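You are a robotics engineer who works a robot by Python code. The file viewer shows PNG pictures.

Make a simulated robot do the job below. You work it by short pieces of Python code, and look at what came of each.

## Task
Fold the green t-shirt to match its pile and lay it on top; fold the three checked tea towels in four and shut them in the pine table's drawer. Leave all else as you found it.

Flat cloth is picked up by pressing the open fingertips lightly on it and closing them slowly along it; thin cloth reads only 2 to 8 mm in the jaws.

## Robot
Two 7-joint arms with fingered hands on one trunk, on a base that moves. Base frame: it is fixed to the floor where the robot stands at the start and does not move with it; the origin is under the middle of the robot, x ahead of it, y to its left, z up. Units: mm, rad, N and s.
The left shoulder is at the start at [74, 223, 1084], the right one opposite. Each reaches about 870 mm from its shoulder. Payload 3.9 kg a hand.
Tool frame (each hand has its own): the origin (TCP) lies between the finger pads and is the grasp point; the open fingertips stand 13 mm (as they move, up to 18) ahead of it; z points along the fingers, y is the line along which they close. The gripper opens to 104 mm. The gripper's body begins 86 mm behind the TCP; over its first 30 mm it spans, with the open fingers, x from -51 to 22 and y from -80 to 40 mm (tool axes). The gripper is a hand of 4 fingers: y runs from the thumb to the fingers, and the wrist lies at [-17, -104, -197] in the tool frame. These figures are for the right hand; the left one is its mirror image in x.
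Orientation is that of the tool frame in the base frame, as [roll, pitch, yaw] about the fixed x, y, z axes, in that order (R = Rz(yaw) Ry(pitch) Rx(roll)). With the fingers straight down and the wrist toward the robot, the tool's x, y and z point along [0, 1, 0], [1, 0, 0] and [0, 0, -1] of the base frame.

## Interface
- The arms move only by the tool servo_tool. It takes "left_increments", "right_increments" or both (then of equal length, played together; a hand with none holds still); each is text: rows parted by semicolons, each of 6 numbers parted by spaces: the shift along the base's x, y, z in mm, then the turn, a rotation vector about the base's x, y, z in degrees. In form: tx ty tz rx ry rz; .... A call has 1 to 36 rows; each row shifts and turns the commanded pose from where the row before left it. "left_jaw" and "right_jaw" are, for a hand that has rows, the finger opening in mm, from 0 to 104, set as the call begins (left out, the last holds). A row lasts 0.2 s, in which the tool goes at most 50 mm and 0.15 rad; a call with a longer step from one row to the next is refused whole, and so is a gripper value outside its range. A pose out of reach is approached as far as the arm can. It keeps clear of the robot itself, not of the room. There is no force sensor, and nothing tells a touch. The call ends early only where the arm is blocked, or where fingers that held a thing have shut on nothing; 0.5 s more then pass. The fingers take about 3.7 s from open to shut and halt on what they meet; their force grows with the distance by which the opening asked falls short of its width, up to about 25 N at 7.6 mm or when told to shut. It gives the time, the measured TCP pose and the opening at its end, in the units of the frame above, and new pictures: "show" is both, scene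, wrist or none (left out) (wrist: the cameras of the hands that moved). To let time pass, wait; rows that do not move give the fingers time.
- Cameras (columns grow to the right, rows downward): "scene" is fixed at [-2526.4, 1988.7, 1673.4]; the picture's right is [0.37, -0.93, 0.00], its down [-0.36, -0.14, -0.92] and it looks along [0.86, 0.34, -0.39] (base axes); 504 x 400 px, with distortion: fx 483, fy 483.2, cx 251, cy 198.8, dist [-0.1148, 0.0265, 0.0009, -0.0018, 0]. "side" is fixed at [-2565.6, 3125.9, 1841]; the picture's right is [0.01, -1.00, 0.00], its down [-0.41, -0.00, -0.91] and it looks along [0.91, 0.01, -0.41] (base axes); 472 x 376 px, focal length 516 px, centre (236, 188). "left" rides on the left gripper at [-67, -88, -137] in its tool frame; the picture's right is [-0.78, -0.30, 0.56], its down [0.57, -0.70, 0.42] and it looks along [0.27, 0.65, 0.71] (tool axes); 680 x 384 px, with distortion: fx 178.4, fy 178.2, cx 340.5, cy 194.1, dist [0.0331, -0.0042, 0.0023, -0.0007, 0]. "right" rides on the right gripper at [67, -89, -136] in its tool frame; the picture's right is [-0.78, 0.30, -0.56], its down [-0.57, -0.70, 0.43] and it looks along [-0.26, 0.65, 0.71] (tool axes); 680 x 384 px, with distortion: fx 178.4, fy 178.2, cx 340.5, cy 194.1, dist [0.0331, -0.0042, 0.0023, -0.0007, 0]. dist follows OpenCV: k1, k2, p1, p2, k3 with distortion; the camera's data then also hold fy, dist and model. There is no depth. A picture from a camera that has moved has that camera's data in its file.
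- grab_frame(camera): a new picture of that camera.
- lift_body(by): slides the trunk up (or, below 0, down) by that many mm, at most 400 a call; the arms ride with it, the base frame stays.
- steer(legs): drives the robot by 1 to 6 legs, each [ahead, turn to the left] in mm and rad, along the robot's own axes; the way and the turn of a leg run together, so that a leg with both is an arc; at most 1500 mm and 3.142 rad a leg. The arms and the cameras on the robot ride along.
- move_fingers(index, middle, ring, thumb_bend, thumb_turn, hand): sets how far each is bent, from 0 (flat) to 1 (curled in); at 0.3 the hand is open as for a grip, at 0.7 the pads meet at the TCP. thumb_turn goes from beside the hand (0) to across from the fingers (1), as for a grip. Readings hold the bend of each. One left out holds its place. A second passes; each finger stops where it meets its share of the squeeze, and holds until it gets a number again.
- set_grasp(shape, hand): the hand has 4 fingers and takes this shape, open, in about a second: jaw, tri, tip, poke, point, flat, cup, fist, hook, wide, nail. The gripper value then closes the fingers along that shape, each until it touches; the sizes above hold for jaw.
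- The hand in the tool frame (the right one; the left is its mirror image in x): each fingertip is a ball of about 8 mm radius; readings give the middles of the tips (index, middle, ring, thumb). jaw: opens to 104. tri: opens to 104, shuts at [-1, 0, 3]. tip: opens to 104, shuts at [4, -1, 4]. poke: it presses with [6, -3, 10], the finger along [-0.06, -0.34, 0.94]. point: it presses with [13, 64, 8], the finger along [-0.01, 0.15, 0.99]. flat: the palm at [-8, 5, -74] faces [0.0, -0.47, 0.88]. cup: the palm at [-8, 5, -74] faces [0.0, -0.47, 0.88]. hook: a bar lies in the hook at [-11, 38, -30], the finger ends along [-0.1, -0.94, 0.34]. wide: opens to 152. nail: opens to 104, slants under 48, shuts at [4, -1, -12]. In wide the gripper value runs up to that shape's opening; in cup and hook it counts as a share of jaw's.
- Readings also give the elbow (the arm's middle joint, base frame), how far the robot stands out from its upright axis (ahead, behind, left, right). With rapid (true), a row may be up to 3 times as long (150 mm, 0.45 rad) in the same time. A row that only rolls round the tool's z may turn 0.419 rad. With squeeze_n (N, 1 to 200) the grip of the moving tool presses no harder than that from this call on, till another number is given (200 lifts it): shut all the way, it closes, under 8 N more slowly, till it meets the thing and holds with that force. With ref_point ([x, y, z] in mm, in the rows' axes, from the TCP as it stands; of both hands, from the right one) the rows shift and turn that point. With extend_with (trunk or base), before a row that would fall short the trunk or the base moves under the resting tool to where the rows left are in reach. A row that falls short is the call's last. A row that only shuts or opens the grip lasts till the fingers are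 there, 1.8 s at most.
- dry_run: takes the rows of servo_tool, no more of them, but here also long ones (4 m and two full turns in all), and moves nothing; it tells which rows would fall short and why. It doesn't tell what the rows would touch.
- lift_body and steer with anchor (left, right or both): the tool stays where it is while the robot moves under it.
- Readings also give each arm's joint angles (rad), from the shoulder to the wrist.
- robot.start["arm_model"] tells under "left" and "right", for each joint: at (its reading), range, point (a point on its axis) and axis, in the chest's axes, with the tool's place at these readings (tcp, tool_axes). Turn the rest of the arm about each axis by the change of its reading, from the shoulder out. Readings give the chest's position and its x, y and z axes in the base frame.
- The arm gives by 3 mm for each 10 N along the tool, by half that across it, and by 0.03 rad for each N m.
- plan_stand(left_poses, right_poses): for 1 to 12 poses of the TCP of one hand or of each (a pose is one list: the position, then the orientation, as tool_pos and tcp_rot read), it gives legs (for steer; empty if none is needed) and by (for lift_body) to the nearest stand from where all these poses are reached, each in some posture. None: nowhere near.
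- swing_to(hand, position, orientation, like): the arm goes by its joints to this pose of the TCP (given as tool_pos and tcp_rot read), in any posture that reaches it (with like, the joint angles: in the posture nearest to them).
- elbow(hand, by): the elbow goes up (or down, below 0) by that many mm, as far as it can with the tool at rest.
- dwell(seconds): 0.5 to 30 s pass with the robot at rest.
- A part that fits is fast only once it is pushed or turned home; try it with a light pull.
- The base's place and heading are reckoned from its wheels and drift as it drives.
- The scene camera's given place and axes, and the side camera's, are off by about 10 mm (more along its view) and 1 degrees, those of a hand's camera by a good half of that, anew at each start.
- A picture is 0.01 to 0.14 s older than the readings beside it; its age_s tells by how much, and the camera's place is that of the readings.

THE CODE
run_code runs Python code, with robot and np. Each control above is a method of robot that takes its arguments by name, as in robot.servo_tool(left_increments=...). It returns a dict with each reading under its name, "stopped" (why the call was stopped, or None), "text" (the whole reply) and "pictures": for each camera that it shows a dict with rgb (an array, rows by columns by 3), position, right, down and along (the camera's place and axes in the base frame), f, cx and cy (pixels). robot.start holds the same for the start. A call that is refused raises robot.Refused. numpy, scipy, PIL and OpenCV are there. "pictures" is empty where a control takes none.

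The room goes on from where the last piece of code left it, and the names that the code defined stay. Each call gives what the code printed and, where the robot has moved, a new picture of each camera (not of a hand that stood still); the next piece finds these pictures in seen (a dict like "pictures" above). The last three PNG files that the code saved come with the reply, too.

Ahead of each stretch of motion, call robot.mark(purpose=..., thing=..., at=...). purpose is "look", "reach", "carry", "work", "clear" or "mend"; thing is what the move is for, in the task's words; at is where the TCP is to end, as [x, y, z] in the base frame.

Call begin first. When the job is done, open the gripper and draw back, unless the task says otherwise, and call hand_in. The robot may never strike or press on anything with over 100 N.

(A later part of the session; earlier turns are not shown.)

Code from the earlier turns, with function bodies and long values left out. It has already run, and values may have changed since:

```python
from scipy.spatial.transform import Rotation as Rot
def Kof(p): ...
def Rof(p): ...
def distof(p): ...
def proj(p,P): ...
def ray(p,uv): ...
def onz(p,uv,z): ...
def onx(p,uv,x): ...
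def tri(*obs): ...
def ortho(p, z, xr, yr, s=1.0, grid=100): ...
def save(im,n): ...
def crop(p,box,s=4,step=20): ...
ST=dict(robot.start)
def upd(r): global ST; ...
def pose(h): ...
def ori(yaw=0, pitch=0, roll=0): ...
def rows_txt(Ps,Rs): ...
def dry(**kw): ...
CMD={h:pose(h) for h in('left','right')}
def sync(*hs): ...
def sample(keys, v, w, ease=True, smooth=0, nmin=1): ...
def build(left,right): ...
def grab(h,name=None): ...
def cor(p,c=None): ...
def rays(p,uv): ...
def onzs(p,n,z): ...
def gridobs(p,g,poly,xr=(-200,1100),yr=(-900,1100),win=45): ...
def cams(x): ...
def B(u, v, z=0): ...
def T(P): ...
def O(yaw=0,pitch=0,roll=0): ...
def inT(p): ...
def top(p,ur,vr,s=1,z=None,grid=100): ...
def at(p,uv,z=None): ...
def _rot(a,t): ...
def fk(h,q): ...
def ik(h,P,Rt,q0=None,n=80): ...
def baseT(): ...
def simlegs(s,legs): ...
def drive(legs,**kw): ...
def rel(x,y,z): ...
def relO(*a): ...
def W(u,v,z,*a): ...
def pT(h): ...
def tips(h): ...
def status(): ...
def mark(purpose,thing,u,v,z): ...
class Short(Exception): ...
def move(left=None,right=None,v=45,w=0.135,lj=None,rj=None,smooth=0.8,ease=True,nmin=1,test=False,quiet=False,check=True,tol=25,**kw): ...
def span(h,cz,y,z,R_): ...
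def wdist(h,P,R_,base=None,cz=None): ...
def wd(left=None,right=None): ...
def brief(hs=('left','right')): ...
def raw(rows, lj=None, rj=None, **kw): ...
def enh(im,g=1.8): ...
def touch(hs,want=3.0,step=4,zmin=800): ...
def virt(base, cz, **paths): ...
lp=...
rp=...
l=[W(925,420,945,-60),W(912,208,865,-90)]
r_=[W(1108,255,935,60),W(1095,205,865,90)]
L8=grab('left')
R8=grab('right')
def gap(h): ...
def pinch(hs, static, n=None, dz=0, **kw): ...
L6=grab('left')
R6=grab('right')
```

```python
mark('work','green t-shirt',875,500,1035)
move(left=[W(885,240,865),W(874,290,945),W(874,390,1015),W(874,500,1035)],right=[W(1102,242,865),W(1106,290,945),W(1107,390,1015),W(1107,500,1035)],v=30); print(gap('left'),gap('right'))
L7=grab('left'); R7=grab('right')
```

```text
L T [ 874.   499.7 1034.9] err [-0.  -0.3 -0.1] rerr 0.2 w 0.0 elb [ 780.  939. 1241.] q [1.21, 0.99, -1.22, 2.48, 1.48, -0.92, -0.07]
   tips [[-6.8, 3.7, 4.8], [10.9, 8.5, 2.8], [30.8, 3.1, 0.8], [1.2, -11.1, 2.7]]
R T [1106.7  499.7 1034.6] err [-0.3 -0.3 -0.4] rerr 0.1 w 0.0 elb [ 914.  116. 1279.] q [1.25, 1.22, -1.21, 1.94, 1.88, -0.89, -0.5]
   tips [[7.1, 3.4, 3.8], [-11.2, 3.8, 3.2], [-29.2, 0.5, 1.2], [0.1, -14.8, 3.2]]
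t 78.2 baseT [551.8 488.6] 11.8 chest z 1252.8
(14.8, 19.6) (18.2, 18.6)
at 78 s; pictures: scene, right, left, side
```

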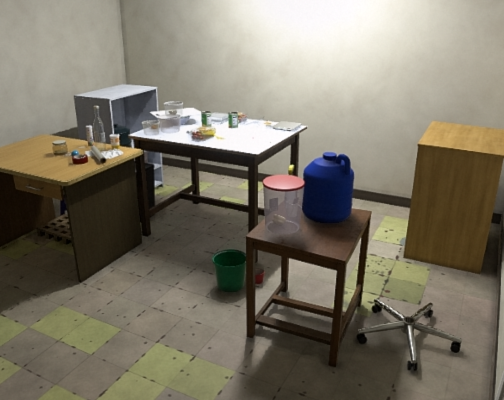

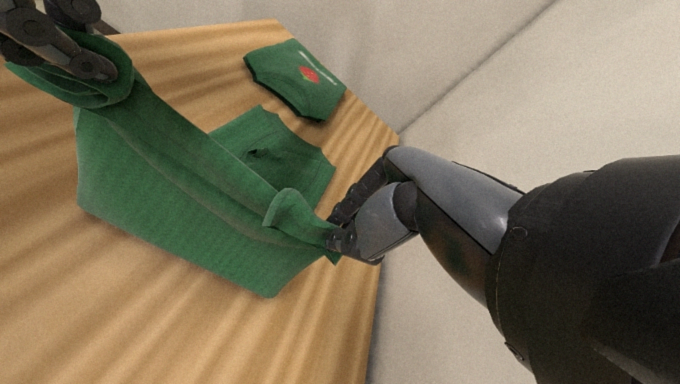

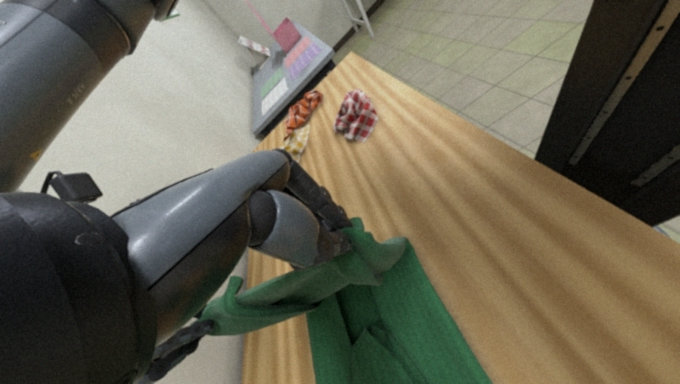

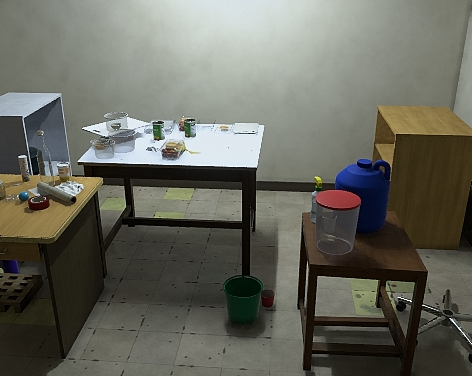

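```python
save(enh(top(R7,(700,1200),(400,1300),1.4,z=808,grid=50),1.3),'b.png')
mark('work','green t-shirt',875,735,855)
move(left=[W(874,600,1010),W(875,685,935),W(876,735,856)],right=[W(1107,600,1010),W(1108,685,935),W(1109,735,856)],v=30); print(gap('left'),gap('right'))
L7=grab('left'); R7=grab('right')
save(enh(np.vstack([top(L7,(750,1200),(400,1000),1.5,z=815,grid=50),top(R7,(750,1200),(400,1000),1.5,z=815,grid=50)]),1.4),'a.png')
```

```text
L T [875.9 734.6 855.7] err [-0.1 -0.4 -0.3] rerr 0.6 w 0.0 elb [ 583.  987. 1139.] q [0.2, 1.19, -0.65, 2.21, 1.56, -1.09, -1.07]
   tips [[-6.8, 3.7, 4.8], [10.9, 8.5, 2.8], [30.8, 3.1, 0.8], [1.2, -11.1, 2.7]]
R T [1108.4  734.2  855.1] err [-0.6 -0.8 -0.9] rerr 0.1 w 0.0 elb [ 950.  346. 1168.] q [1.22, 0.3, -1.41, 1.13, 1.6, -0.68, -0.44]
   tips [[7.1, 3.4, 3.8], [-11.2, 3.8, 3.2], [-29.2, 0.5, 1.2], [0.1, -14.8, 3.2]]
t 81.3 baseT [551.8 488.6] 11.8 chest z 1253.9
(14.8, 19.6) (18.2, 18.6)
at 81 s; pictures: scene, right, left, side, b.png, a.png
```

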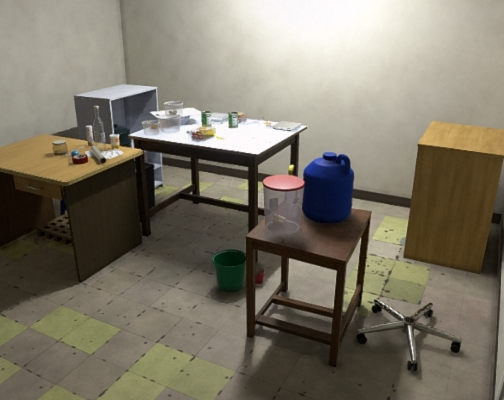

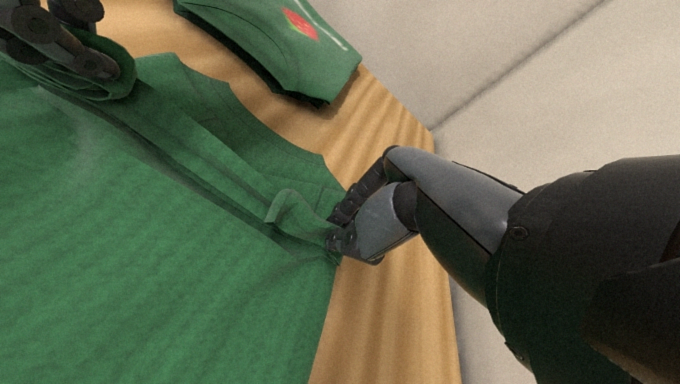

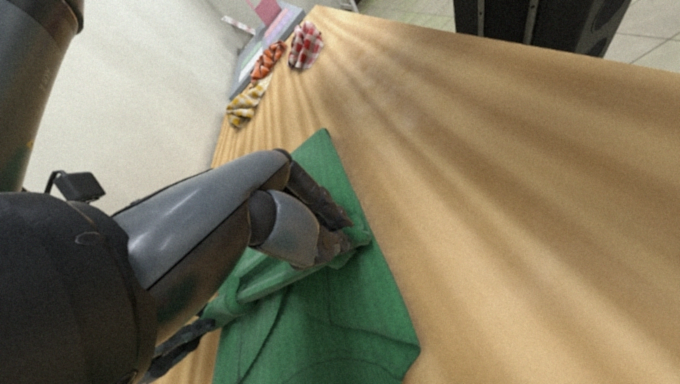

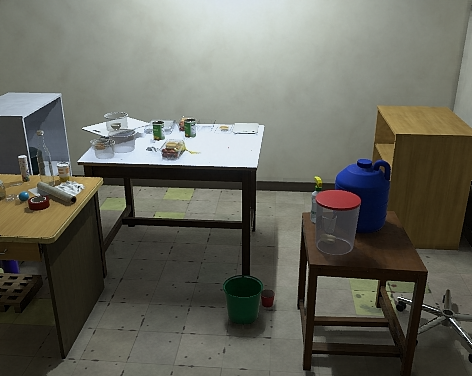

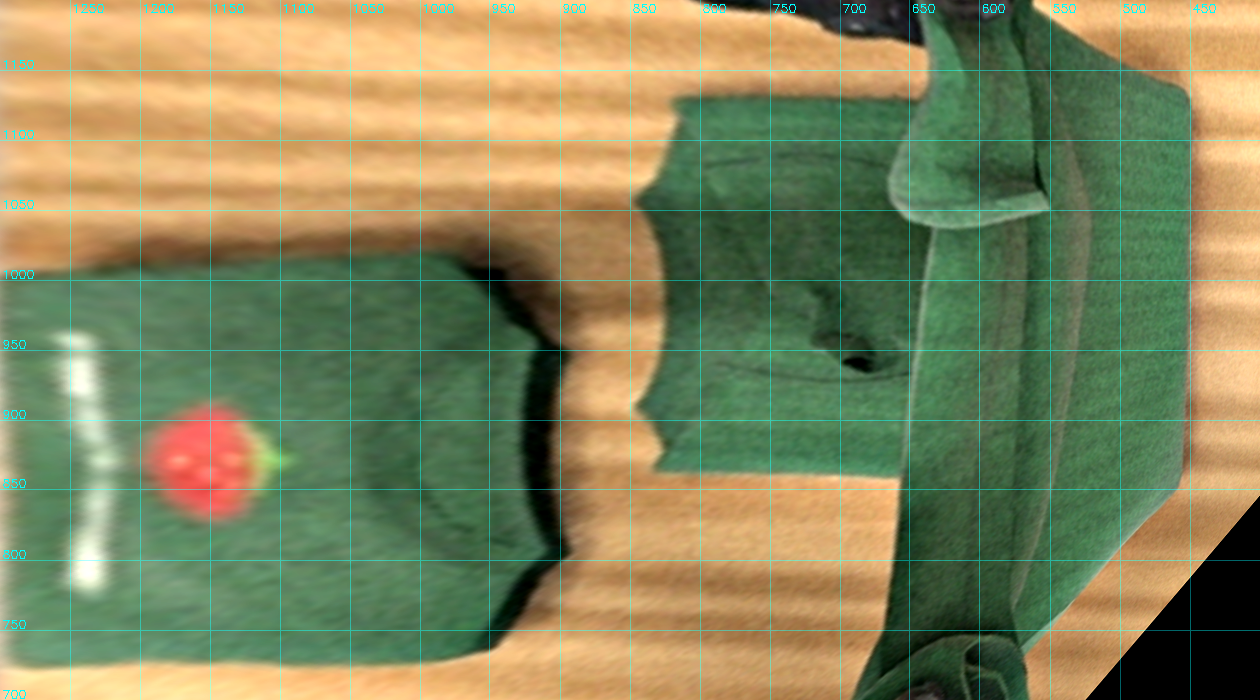

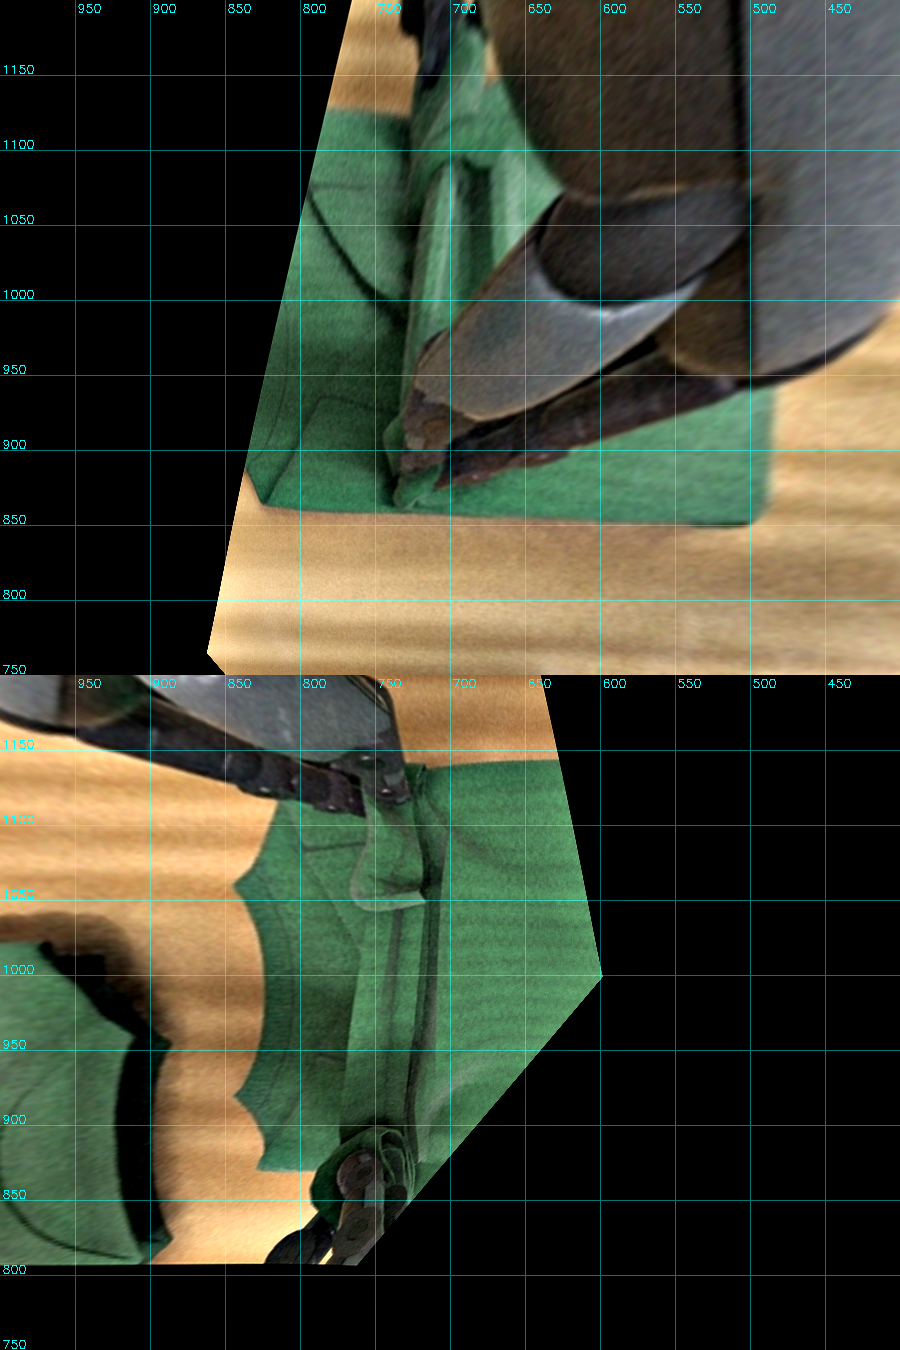

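```python
mark('clear','green t-shirt',878,790,900)
move(left=W(877,742,846),right=W(1108,742,846),v=12,quiet=True)
rs=[(0,0,0)]*2+[(0,2,0)]*5
raw({'left':rs,'right':rs},lj=46,rj=46)
L7=grab('left'); R7=grab('right')
```

```text
at 85 s; pictures: scene, right, left, side
```

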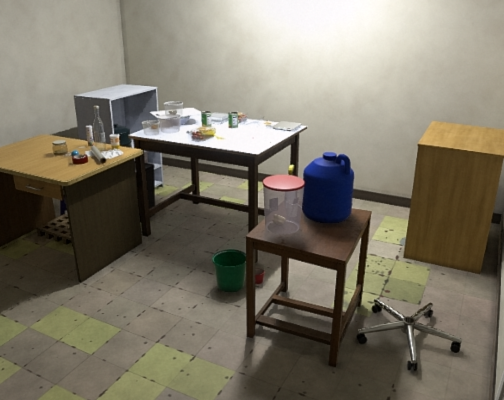

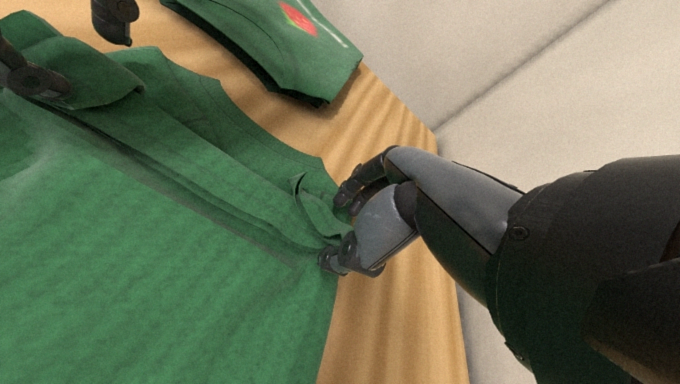

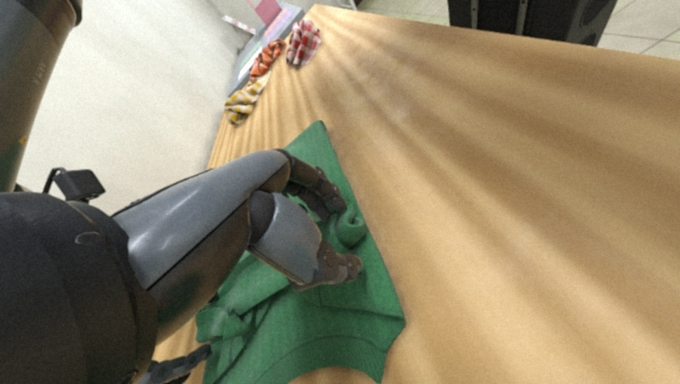

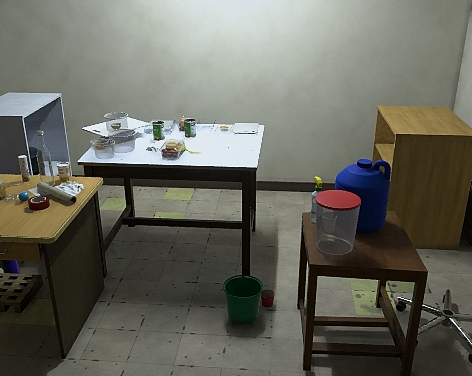

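```python
def layp(u,yaw): return [W(u,860,1165,yaw,0),W(u,930,1130,yaw,0),W(u,1050,1030,yaw,0),W(u,1150,930,yaw,0),W(u,1215,860,yaw,0),W(u,1240,930,yaw,0)]
res=[]
for hd in(45,60,75):
  for bu in(380,450,520):
    for bv in(560,640,720):
      for cz in(1254,1340):
        base=np.array([bu,bv,np.radians(hd)])
        d=[wdist(h,P,R_,base,cz) for h,u in(('left',762),('right',992)) for P,R_ in layp(u,90)]
        if min(d)>330 and max(d)<625:
            t=virt((bu,bv,hd),cz,left=layp(762,90),right=layp(992,90))
            print(hd,bu,bv,cz,int(min(d)),int(max(d)),t[:150].replace('\n',' | '))
print('grasp here',virt((551.8,488.6,11.8),1254,left=[W(900,700,930,-40),W(900,620,930,30),W(882,535,870,90),W(882,535,825,90),W(882,620,950,90),W(882,760,1100,90),W(882,800,1170,90)],right=[W(1110,700,930,90),W(1110,620,930,90),W(1110,535,870,90),W(1110,535,825,90),W(1110,620,950,90),W(1110,760,1100,90),W(1110,800,1170,90)]))
```

```text
45 520 720 1254 332 606 left hand would fall short: row 1, 2, 3, 4 (row 1: joint 3, 4 at its end (1 is at the shoulder); short by 307.0 mm and 1.85 rad; the last pose is in r
60 450 720 1254 357 584 left hand would fall short: row 1, 2, 3 (row 1: joint 3, 4 at its end (1 is at the shoulder); short by 343.0 mm and 1.536 rad; the last pose is in rea
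60 450 720 1340 341 618 left hand would fall short: row 1, 2, 3, 4, 5, 6 (row 1: joint 3, 4 at its end (1 is at the shoulder); short by 272.0 mm and 1.344 rad; the last pose 
75 450 720 1254 343 591 left hand would fall short: row 1, 2, 3 (row 1: joint 3, 4 at its end (1 is at the shoulder); short by 386.0 mm and 1.361 rad; the last pose is in rea
grasp here left hand would fall short: row 3, 4, 5, 6, 7 (row 3: the arm would meet the robot's body; short by 45.0 mm and 0.454 rad; another posture of the arm reaches the last pose; with extend_with the robot looks for a place from which t
at 85 s; pictures: scene, side
```

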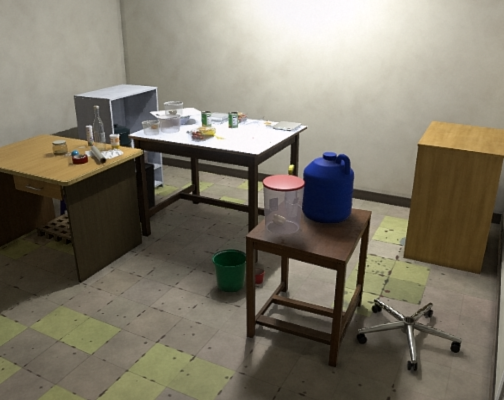

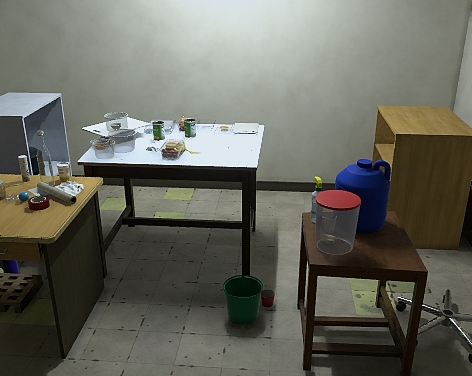

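```python
save(crop(L7,(430,0,630,70),6),'a.png')
b=baseT(); Rb=np.array([[np.cos(b[2]),np.sin(b[2])],[-np.sin(b[2]),np.cos(b[2])]])
q=inT(L7); o=Rb@(q['position'][:2]-b[:2]); print('cam rel',o)
for uv in((449,25),(566,40),(598,45)):
    d=Rb@ray(q,uv)[:2]; print(uv,[(xx,round(o[1]+d[1]*(xx-o[0])/d[0])) for xx in(-50,-75,-100,-150,-200,-240)])
def virt(base,cz,pre=True,**paths):
    b=baseT(); dth=b[2]-np.radians(base[2]); Rz=Rot.from_euler('z',dth); dz=ST['chest position'][2]-cz
    out={}; c=ST['chest position'][2]
    for h,wps in paths.items():
        sg=1 if h=='left' else -1
        o=[(rel(540,230*sg,c-330),relO(-30*sg)),(rel(560,200*sg,c-300),relO(0))] if pre else []; Rl=None
        for P,R_ in wps:
            R_=Rl if R_ is None else R_; Rl=R_
            o.append((B(b[0],b[1],dz)+Rz.apply(P-B(base[0],base[1],0)),Rz*R_))
        out[h]=o
    t=dry(**out)['text']; return ' | '.join(s[:150] for s in t.split('\n') if 'fingertips at' not in s)
for yl in(45,):
  for st in((520,720,45),(450,720,60),(470,700,50),(430,700,45),(450,720,75),(440,760,35)):
    for cz in(1254,1340): print(yl,st,cz,virt(st,cz,left=layp(762,yl),right=layp(992,90)))
for yl in(30,45,60):
  print('grasp here',yl,virt((551.8,488.6,11.8),1254,pre=False,left=[W(930,720,930,-50),W(960,640,930,0),W(890,535,870,yl),W(890,535,825,yl),W(920,620,950,yl),W(960,760,1100,yl),W(960,800,1170,yl)],right=[W(1110,700,930,90),W(1110,620,930,90),W(1110,535,870,90),W(1110,535,825,90),W(1140,620,950,90),W(1180,760,1100,90),W(1180,800,1170,90)]))
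```

```text
cam rel [324.4 284.2]
(449, 25) [(-50, -94), (-75, -119), (-100, -144), (-150, -195), (-200, -245), (-240, -286)]
(566, 40) [(-50, 108), (-75, 96), (-100, 84), (-150, 60), (-200, 37), (-240, 18)]
(598, 45) [(-50, 144), (-75, 135), (-100, 125), (-150, 107), (-200, 88), (-240, 73)]
45 (520, 720, 45) 1254 left hand would fall short: row 3, 4, 5 (row 3: joint 4, 6 at its end (1 is at the shoulder); short by 231.0 mm and 0.0 rad; another posture of the ar
45 (520, 720, 45) 1340 left hand would fall short: row 3, 4, 5 (row 3: the arm would meet the robot's body; short by 127.0 mm and 0.0 rad; another posture of the arm reaches
45 (450, 720, 60) 1254 left hand would fall short: row 3 (row 3: the arm would meet the robot's body; short by 39.0 mm and 0.017 rad; the last pose is in reach with the trun
45 (450, 720, 60) 1340 left hand would fall short: row 3 (row 3: the arm would meet the robot's body; short by 43.0 mm and 0.017 rad; the last pose is in reach with the trun
45 (470, 700, 50) 1254 every row is in reach
45 (470, 700, 50) 1340 right hand would fall short: row 7 (row 7: the arm is stretched; short by 8.0 mm and 0.0 rad; another posture of the arm reaches the last pose; with e
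45 (430, 700, 45) 1254 right hand would fall short: row 7, 8 (row 7: the arm is stretched; short by 16.0 mm and 0.0 rad; the last pose is in reach with the trunk moved by -1
45 (430, 700, 45) 1340 right hand would fall short: row 7, 8 (row 7: the arm is stretched; short by 55.0 mm and 0.0 rad; the last pose is in reach with the trunk moved by -2
45 (450, 720, 75) 1254 left hand would fall short: row 3, 4 (row 3: the arm would meet the robot's body; short by 138.0 mm and 0.122 rad; the last pose is in reach with the  | right hand would fall short: row 3, 4 (row 3: joint 2, 4 at its end (1 is at the shoulder); short by 223.0 mm and 0.122 rad; another posture of the ar
45 (450, 720, 75) 1340 left hand would fall short: row 3, 4, 5, 6, 7, 8 (row 3: the arm would meet the robot's body; short by 119.0 mm and 0.105 rad; another posture of the  | right hand would fall short: row 3, 4, 7 (row 3: joint 2 at its end (1 is at the shoulder); short by 102.0 mm and 0.052 rad; another posture of the ar
45 (440, 760, 35) 1254 every row is in reach
45 (440, 760, 35) 1340 right hand would fall short: row 7, 8 (row 7: the arm is stretched; short by 41.0 mm and 0.0 rad; the last pose is in reach with the trunk moved by -1
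grasp here 30 left hand would fall short: row 6, 7 (row 6: the arm would meet the robot's body; short by 55.0 mm and 0.0 rad; another posture of the arm reaches the | right hand would fall short: row 7 (row 7: the arm is stretched; short by 37.0 mm and 0.0 rad; no clear posture reaches the last pose from here; it do
grasp here 45 left hand would fall short: row 6, 7 (row 6: the arm would meet the robot's body; short by 103.0 mm and 0.0 rad; another posture of the arm reaches th | right hand would fall short: row 7 (row 7: the arm is stretched; short by 37.0 mm and 0.0 rad; no clear posture reaches the last pose from here; it do
grasp here 60 left hand would fall short: row 6 (row 6: joint 4, 6 at its end (1 is at the shoulder); short by 72.0 mm and 0.0 rad; another posture of the arm reach | right hand would fall short: row 7 (row 7: the arm is stretched; short by 37.0 mm and 0.0 rad; no clear posture reaches the last pose from here; it do
at 85 s; pictures: scene, side, a.png
```

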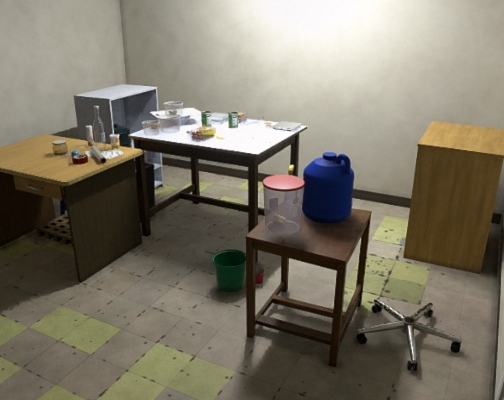

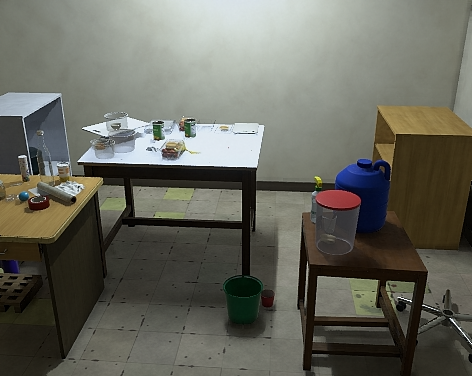

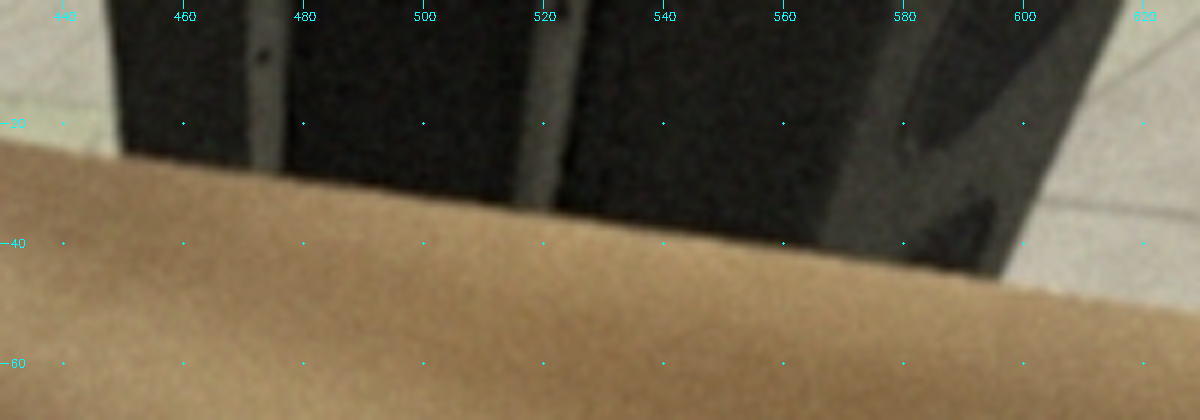

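```python
for du,vv in((40,560),(70,600),(100,620),(90,680)):
  for yl in(45,):
    print(du,vv,virt((551.8,488.6,11.8),1254,pre=False,left=[W(877,820,846,-90),W(900,790,900,-80),W(950,700,930,-40),W(940,620,920,10),W(890,535,870,yl),W(890,535,825,yl),W(890+du*.3,535+(vv-535)*.6,930,yl),W(890+du*.7,vv,1050,yl),W(890+du,vv,1165,yl)],
     right=[W(1108,805,846,90,8),W(1110,780,900,90),W(1125,700,930,90),W(1125,620,920,90),W(1110,535,870,90),W(1110,535,825,90),W(1110+du*.3,535+(vv-535)*.6,930,90),W(1110+du*.7,vv,1050,90),W(1110+du,vv,1165,90)]))
```

```text
40 560 every row is in reach
70 600 every row is in reach
100 620 every row is in reach
90 680 left hand would fall short: row 8, 9 (row 8: the arm would meet the robot's body; short by 42.0 mm and 0.0 rad; another posture of the arm reaches the
at 85 s; pictures: scene, side
```

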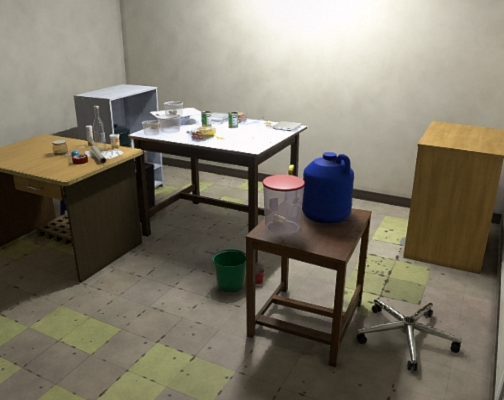

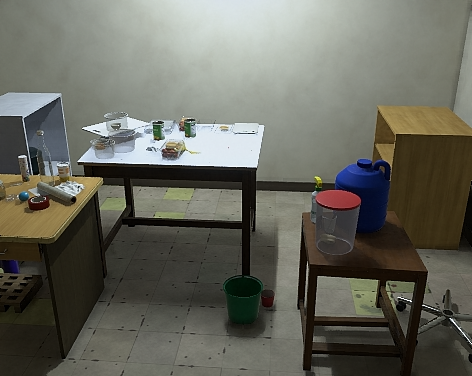

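```python
mark('reach','green t-shirt',890,535,885)
move(left=[W(877,822,846,-90),W(900,790,905,-75),W(950,700,935,-35),W(940,620,925,10),W(890,535,885,45)],
     right=[W(1108,812,846,90,8),W(1110,785,905,90),W(1125,700,935,90),W(1125,620,925,90),W(1110,535,885,90)],v=[18,35,45,45,45],smooth=.5)
L7=grab('left'); R7=grab('right')
save(enh(np.vstack([top(L7,(780,1200),(400,1000),1.7,z=815,grid=50),top(R7,(780,1200),(400,1000),1.7,z=815,grid=50)]),1.4),'a.png')
```

```text
L T [889.7 534.4 885.5] err [-0.3 -0.6  0.5] rerr 0.1 w 44.7 elb [609. 733. 966.] q [0.1, 0.12, -1.22, 1.97, -0.55, -2.01, 1.61]
   tips [[-9.8, 31.3, 4.4], [11.2, 30.9, 3.9], [32.3, 31.3, 0.1], [-0.2, -32.1, 3.2]]
R T [1109.3  533.6  884.7] err [-0.7 -1.4 -0.3] rerr 0.2 w 46.1 elb [ 935.  161. 1208.] q [1.1, 0.96, -1.38, 1.72, 1.7, -0.68, -0.56]
   tips [[9.9, 31.1, 4.0], [-10.6, 30.5, 4.4], [-31.8, 29.9, 1.0], [1.0, -31.8, 2.4]]
t 90.1 baseT [551.8 488.6] 11.8 chest z 1253.8
at 90 s; pictures: scene, right, left, side, a.png
```

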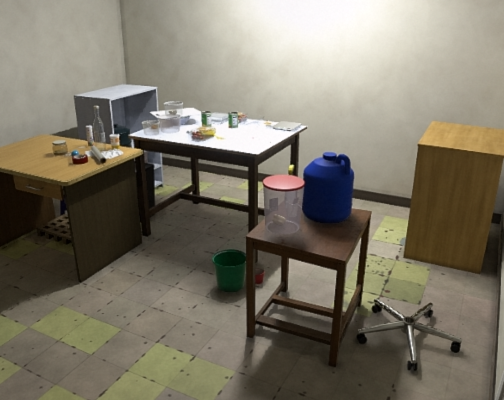

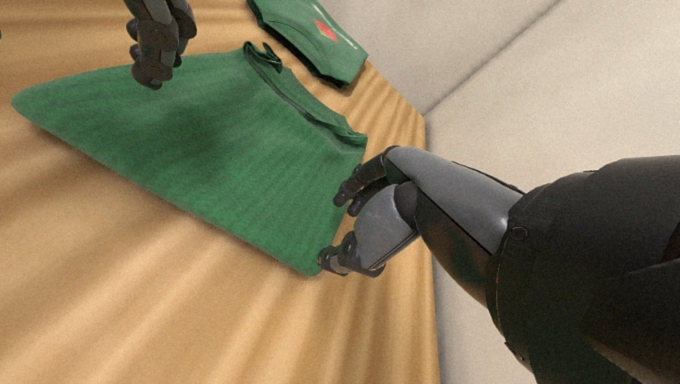

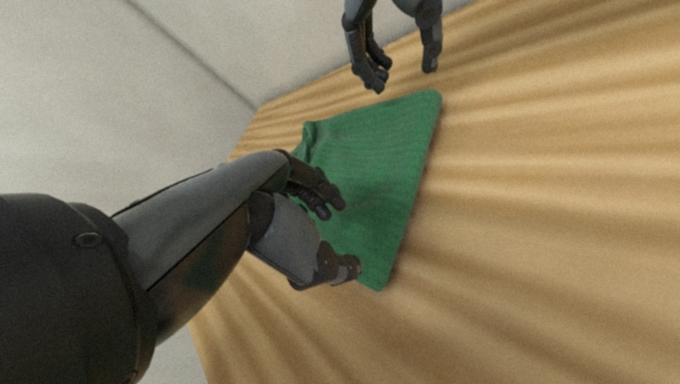

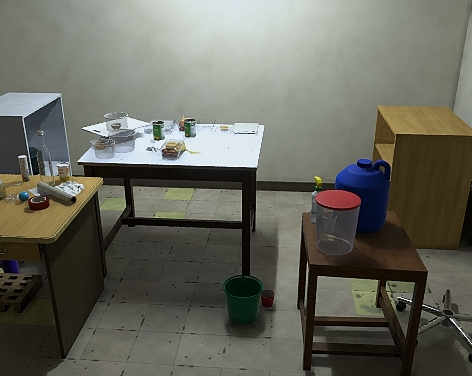

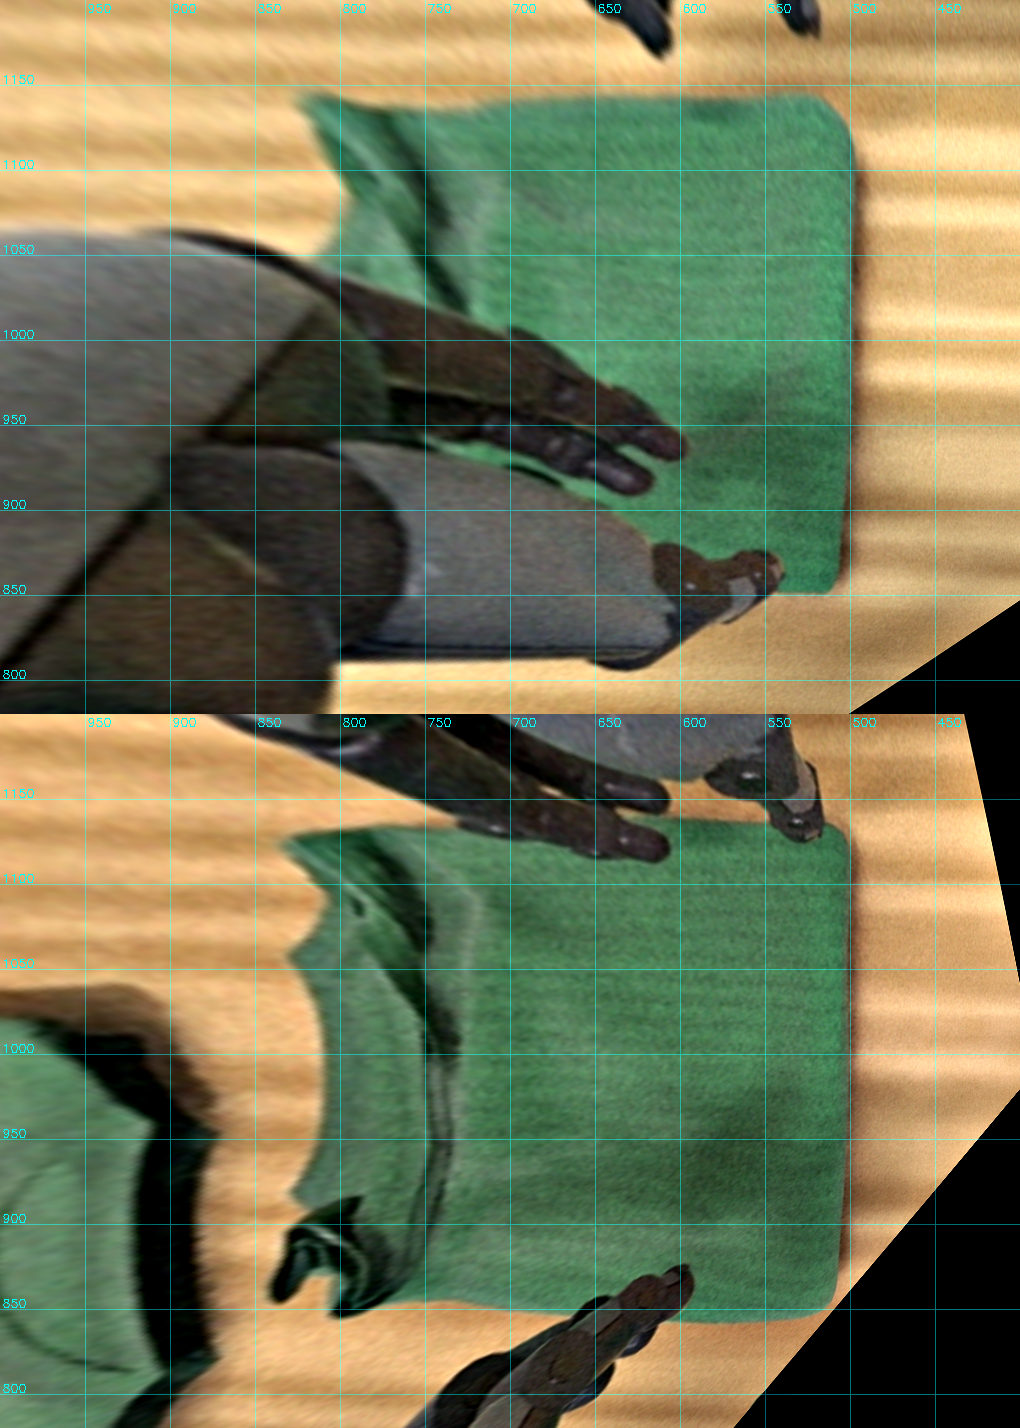

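```python
mark('reach','green t-shirt',889,544,822)
move(left=[W(889,544,845),W(889,544,822)],right=[W(1108,542,845),W(1108,542,824)],v=[22,9],smooth=.3,quiet=True); brief()
touch(['left','right'],want=4)
L6=grab('left'); R6=grab('right')
mark('work','green t-shirt',905,560,820)
pinch(['left','right'],'fingers')
L7=grab('left'); R7=grab('right')
save(np.vstack([np.hstack([crop(l,(280,150,440,310),4),crop(r,(240,150,400,310),4)]) for l,r in((L6,R6),(L7,R7))]),'a.png')
```

```text
L cmd z 822.0 err [-0.2  0.1  1.1] rot [-0.1 -0.   0. ] w 44.9 tips [[-9.8, 31.3, 4.4], [11.2, 30.9, 3.9], [32.3, 31.3, 0.1], [-0.2, -32.1, 3.2]] [0.52, 0.52, 0.52, 0.53, 1.0]
R cmd z 824.0 err [-0.2  0.1  2.4] rot [ 0.3  0.1 -0. ] w 45.8 tips [[9.9, 31.1, 4.0], [-10.6, 30.5, 4.4], [-31.8, 29.9, 1.0], [-0.5, -30.9, 2.9]] [0.52, 0.53, 0.53, 0.52, 1.0]
L cmd z 815.8 err [-0.3 -0.   4.2] rot [-0.2 -0.   0.1] w 45.8 tips [[-9.8, 31.3, 4.4], [11.2, 29.3, 4.0], [32.3, 31.3, 0.1], [0.0, -31.5, 4.3]] [0.52, 0.53, 0.53, 0.53, 1.0]
R cmd z 821.9 err [-0.2  0.4  4.1] rot [ 0.4 -0.  -0. ] w 45.5 tips [[9.9, 31.1, 4.0], [-11.1, 31.0, 4.3], [-31.8, 29.9, 1.0], [0.4, -32.5, 3.1]] [0.52, 0.53, 0.53, 0.54, 1.0]
L cmd z 815.8 err [-0.3 -1.2  3.1] rot [-0.2 -0.1  0. ] w 0.0 tips [[-6.6, 1.4, 3.1], [9.5, 1.9, 3.0], [29.3, 0.1, 0.6], [0.3, -16.3, 2.2]] [0.71, 0.72, 0.72, 0.63, 1.0]
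R cmd z 821.9 err [-0.9 -0.6  4.4] rot [ 0.1 -0.  -0. ] w 2.3 tips [[6.7, 0.7, 3.6], [-10.7, 3.3, 3.8], [-29.0, 1.0, -0.3], [-1.1, -20.2, 2.7]] [0.71, 0.71, 0.72, 0.6, 1.0]
gap {'left': (17.7, 18.2), 'right': (20.9, 23.5)}
at 96 s; pictures: scene, right, left, side, a.png
```

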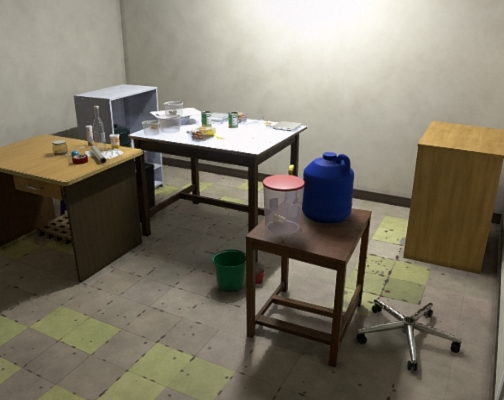

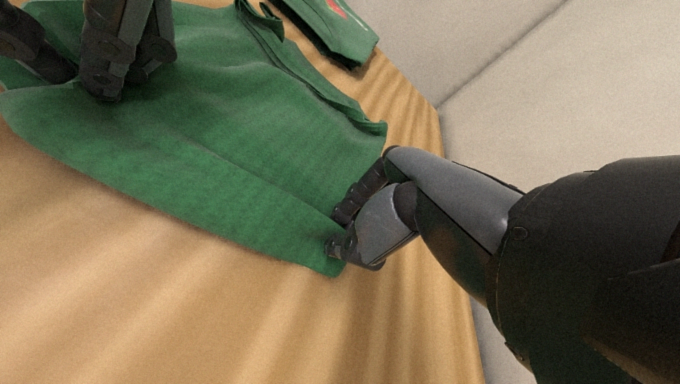

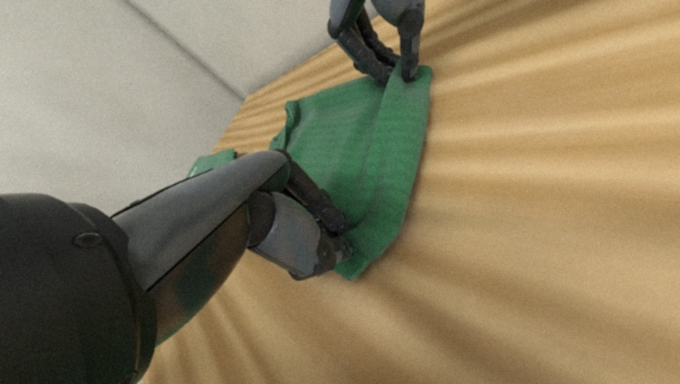

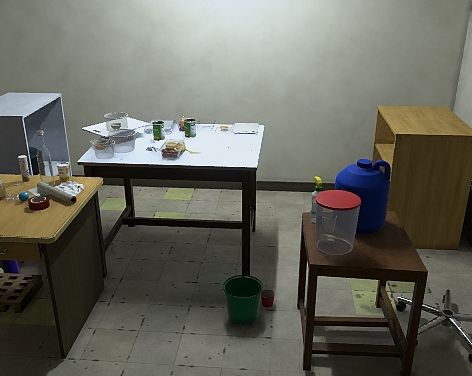

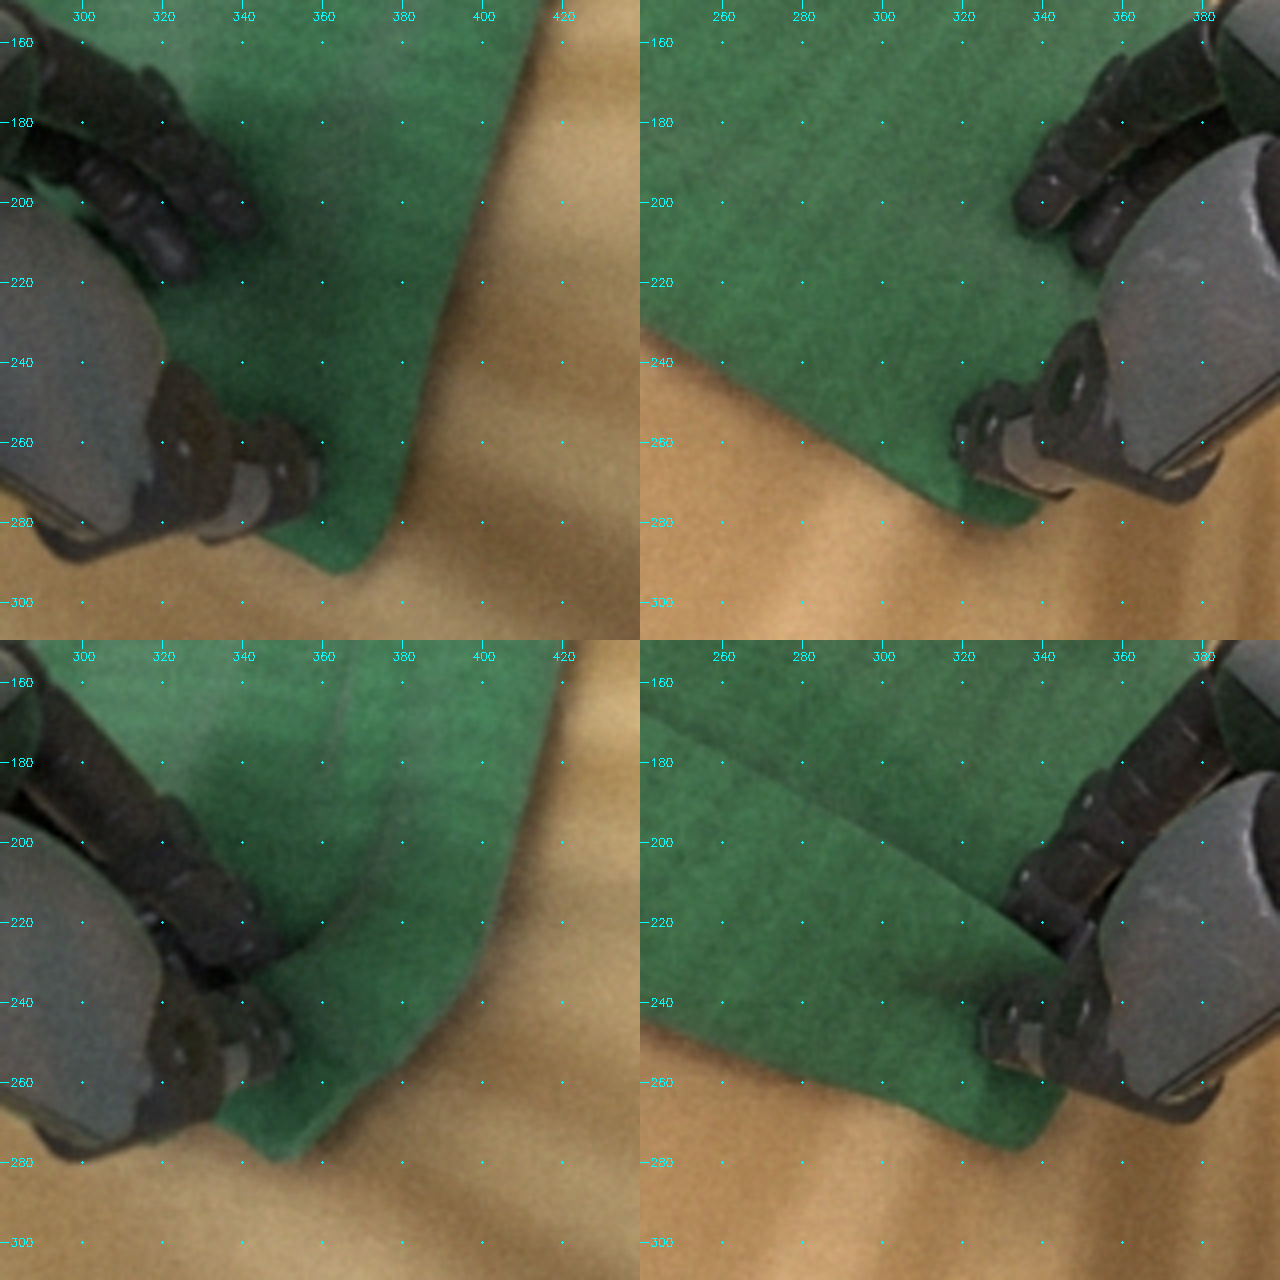

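```python
print(pT('left'),pT('right'))
mark('carry','green t-shirt',965,610,1180)
move(left=[W(908,575,870),W(925,600,970),W(950,610,1080),W(965,610,1180)],right=[W(1112,579,874),W(1130,604,972),W(1155,614,1080),W(1170,614,1180)],v=[20,30,30,30]); print(gap('left'),gap('right'))
L7=grab('left'); R7=grab('right')
```

```text
[904.6 558.7 818.9] [1107.1  563.8  826.3]
L T [ 965.7  609.6 1179.8] err [ 0.7 -0.4 -0.2] rerr 0.2 w 0.0 elb [ 766.  873. 1453.] q [2.12, 1.0, -1.56, 2.39, 1.61, -1.66, 2.32]
   tips [[-7.4, 1.9, 4.1], [10.8, 0.7, 3.7], [29.3, 0.1, 0.6], [0.4, -12.6, 1.0]]
R T [1169.4  613.5 1179.4] err [-0.6 -0.5 -0.6] rerr 0.2 w 0.0 elb [ 965.  241. 1319.] q [1.57, 0.81, -1.12, 1.4, 1.95, -1.2, -0.46]
   tips [[6.8, 1.4, 3.9], [-10.9, 2.7, 5.6], [-29.0, 1.0, -0.3], [-1.0, -19.3, 2.9]]
t 101.7 baseT [551.8 488.6] 11.8 chest z 1253.0
(14.5, 13.3) (20.7, 22.0)
at 102 s; pictures: scene, right, left, side
```

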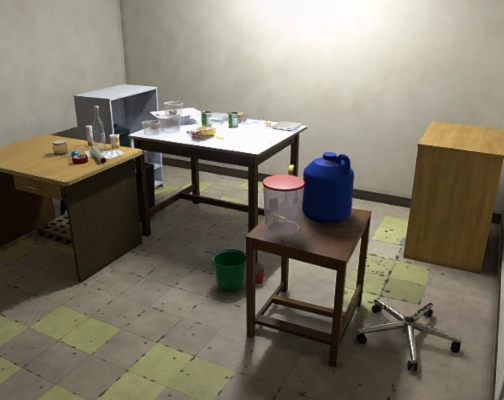

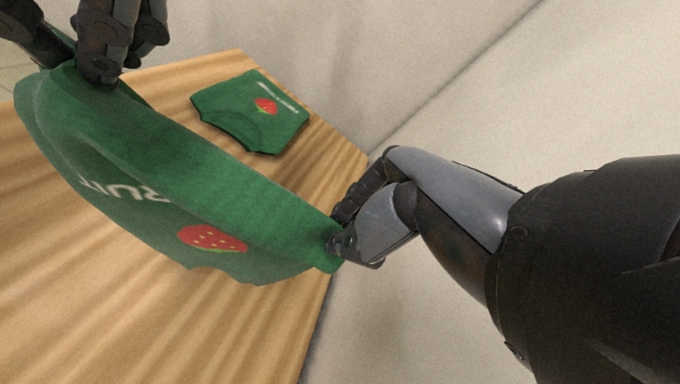

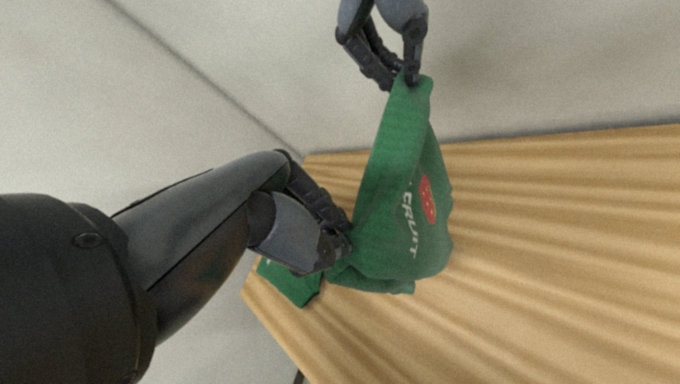

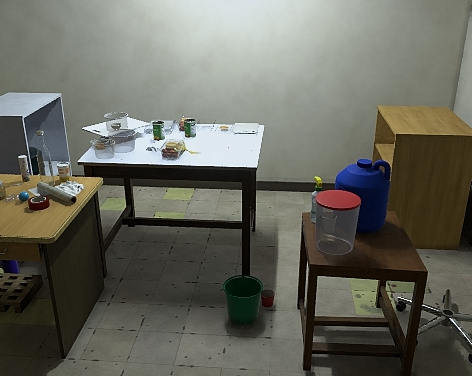

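```python
save(enh(crop(L7,(290,50,480,310),5),1.4),'a.png'); save(enh(crop(R7,(0,30,370,300),4),1.4),'b.png')
print('strawberry',tri((inT(L7),(428,200)),(inT(R7),(210,239))))
```

```text
strawberry (array([1070.1,  584.1, 1028.3]), array([2.2, 2.2]))
at 102 s; pictures: a.png, b.png
```

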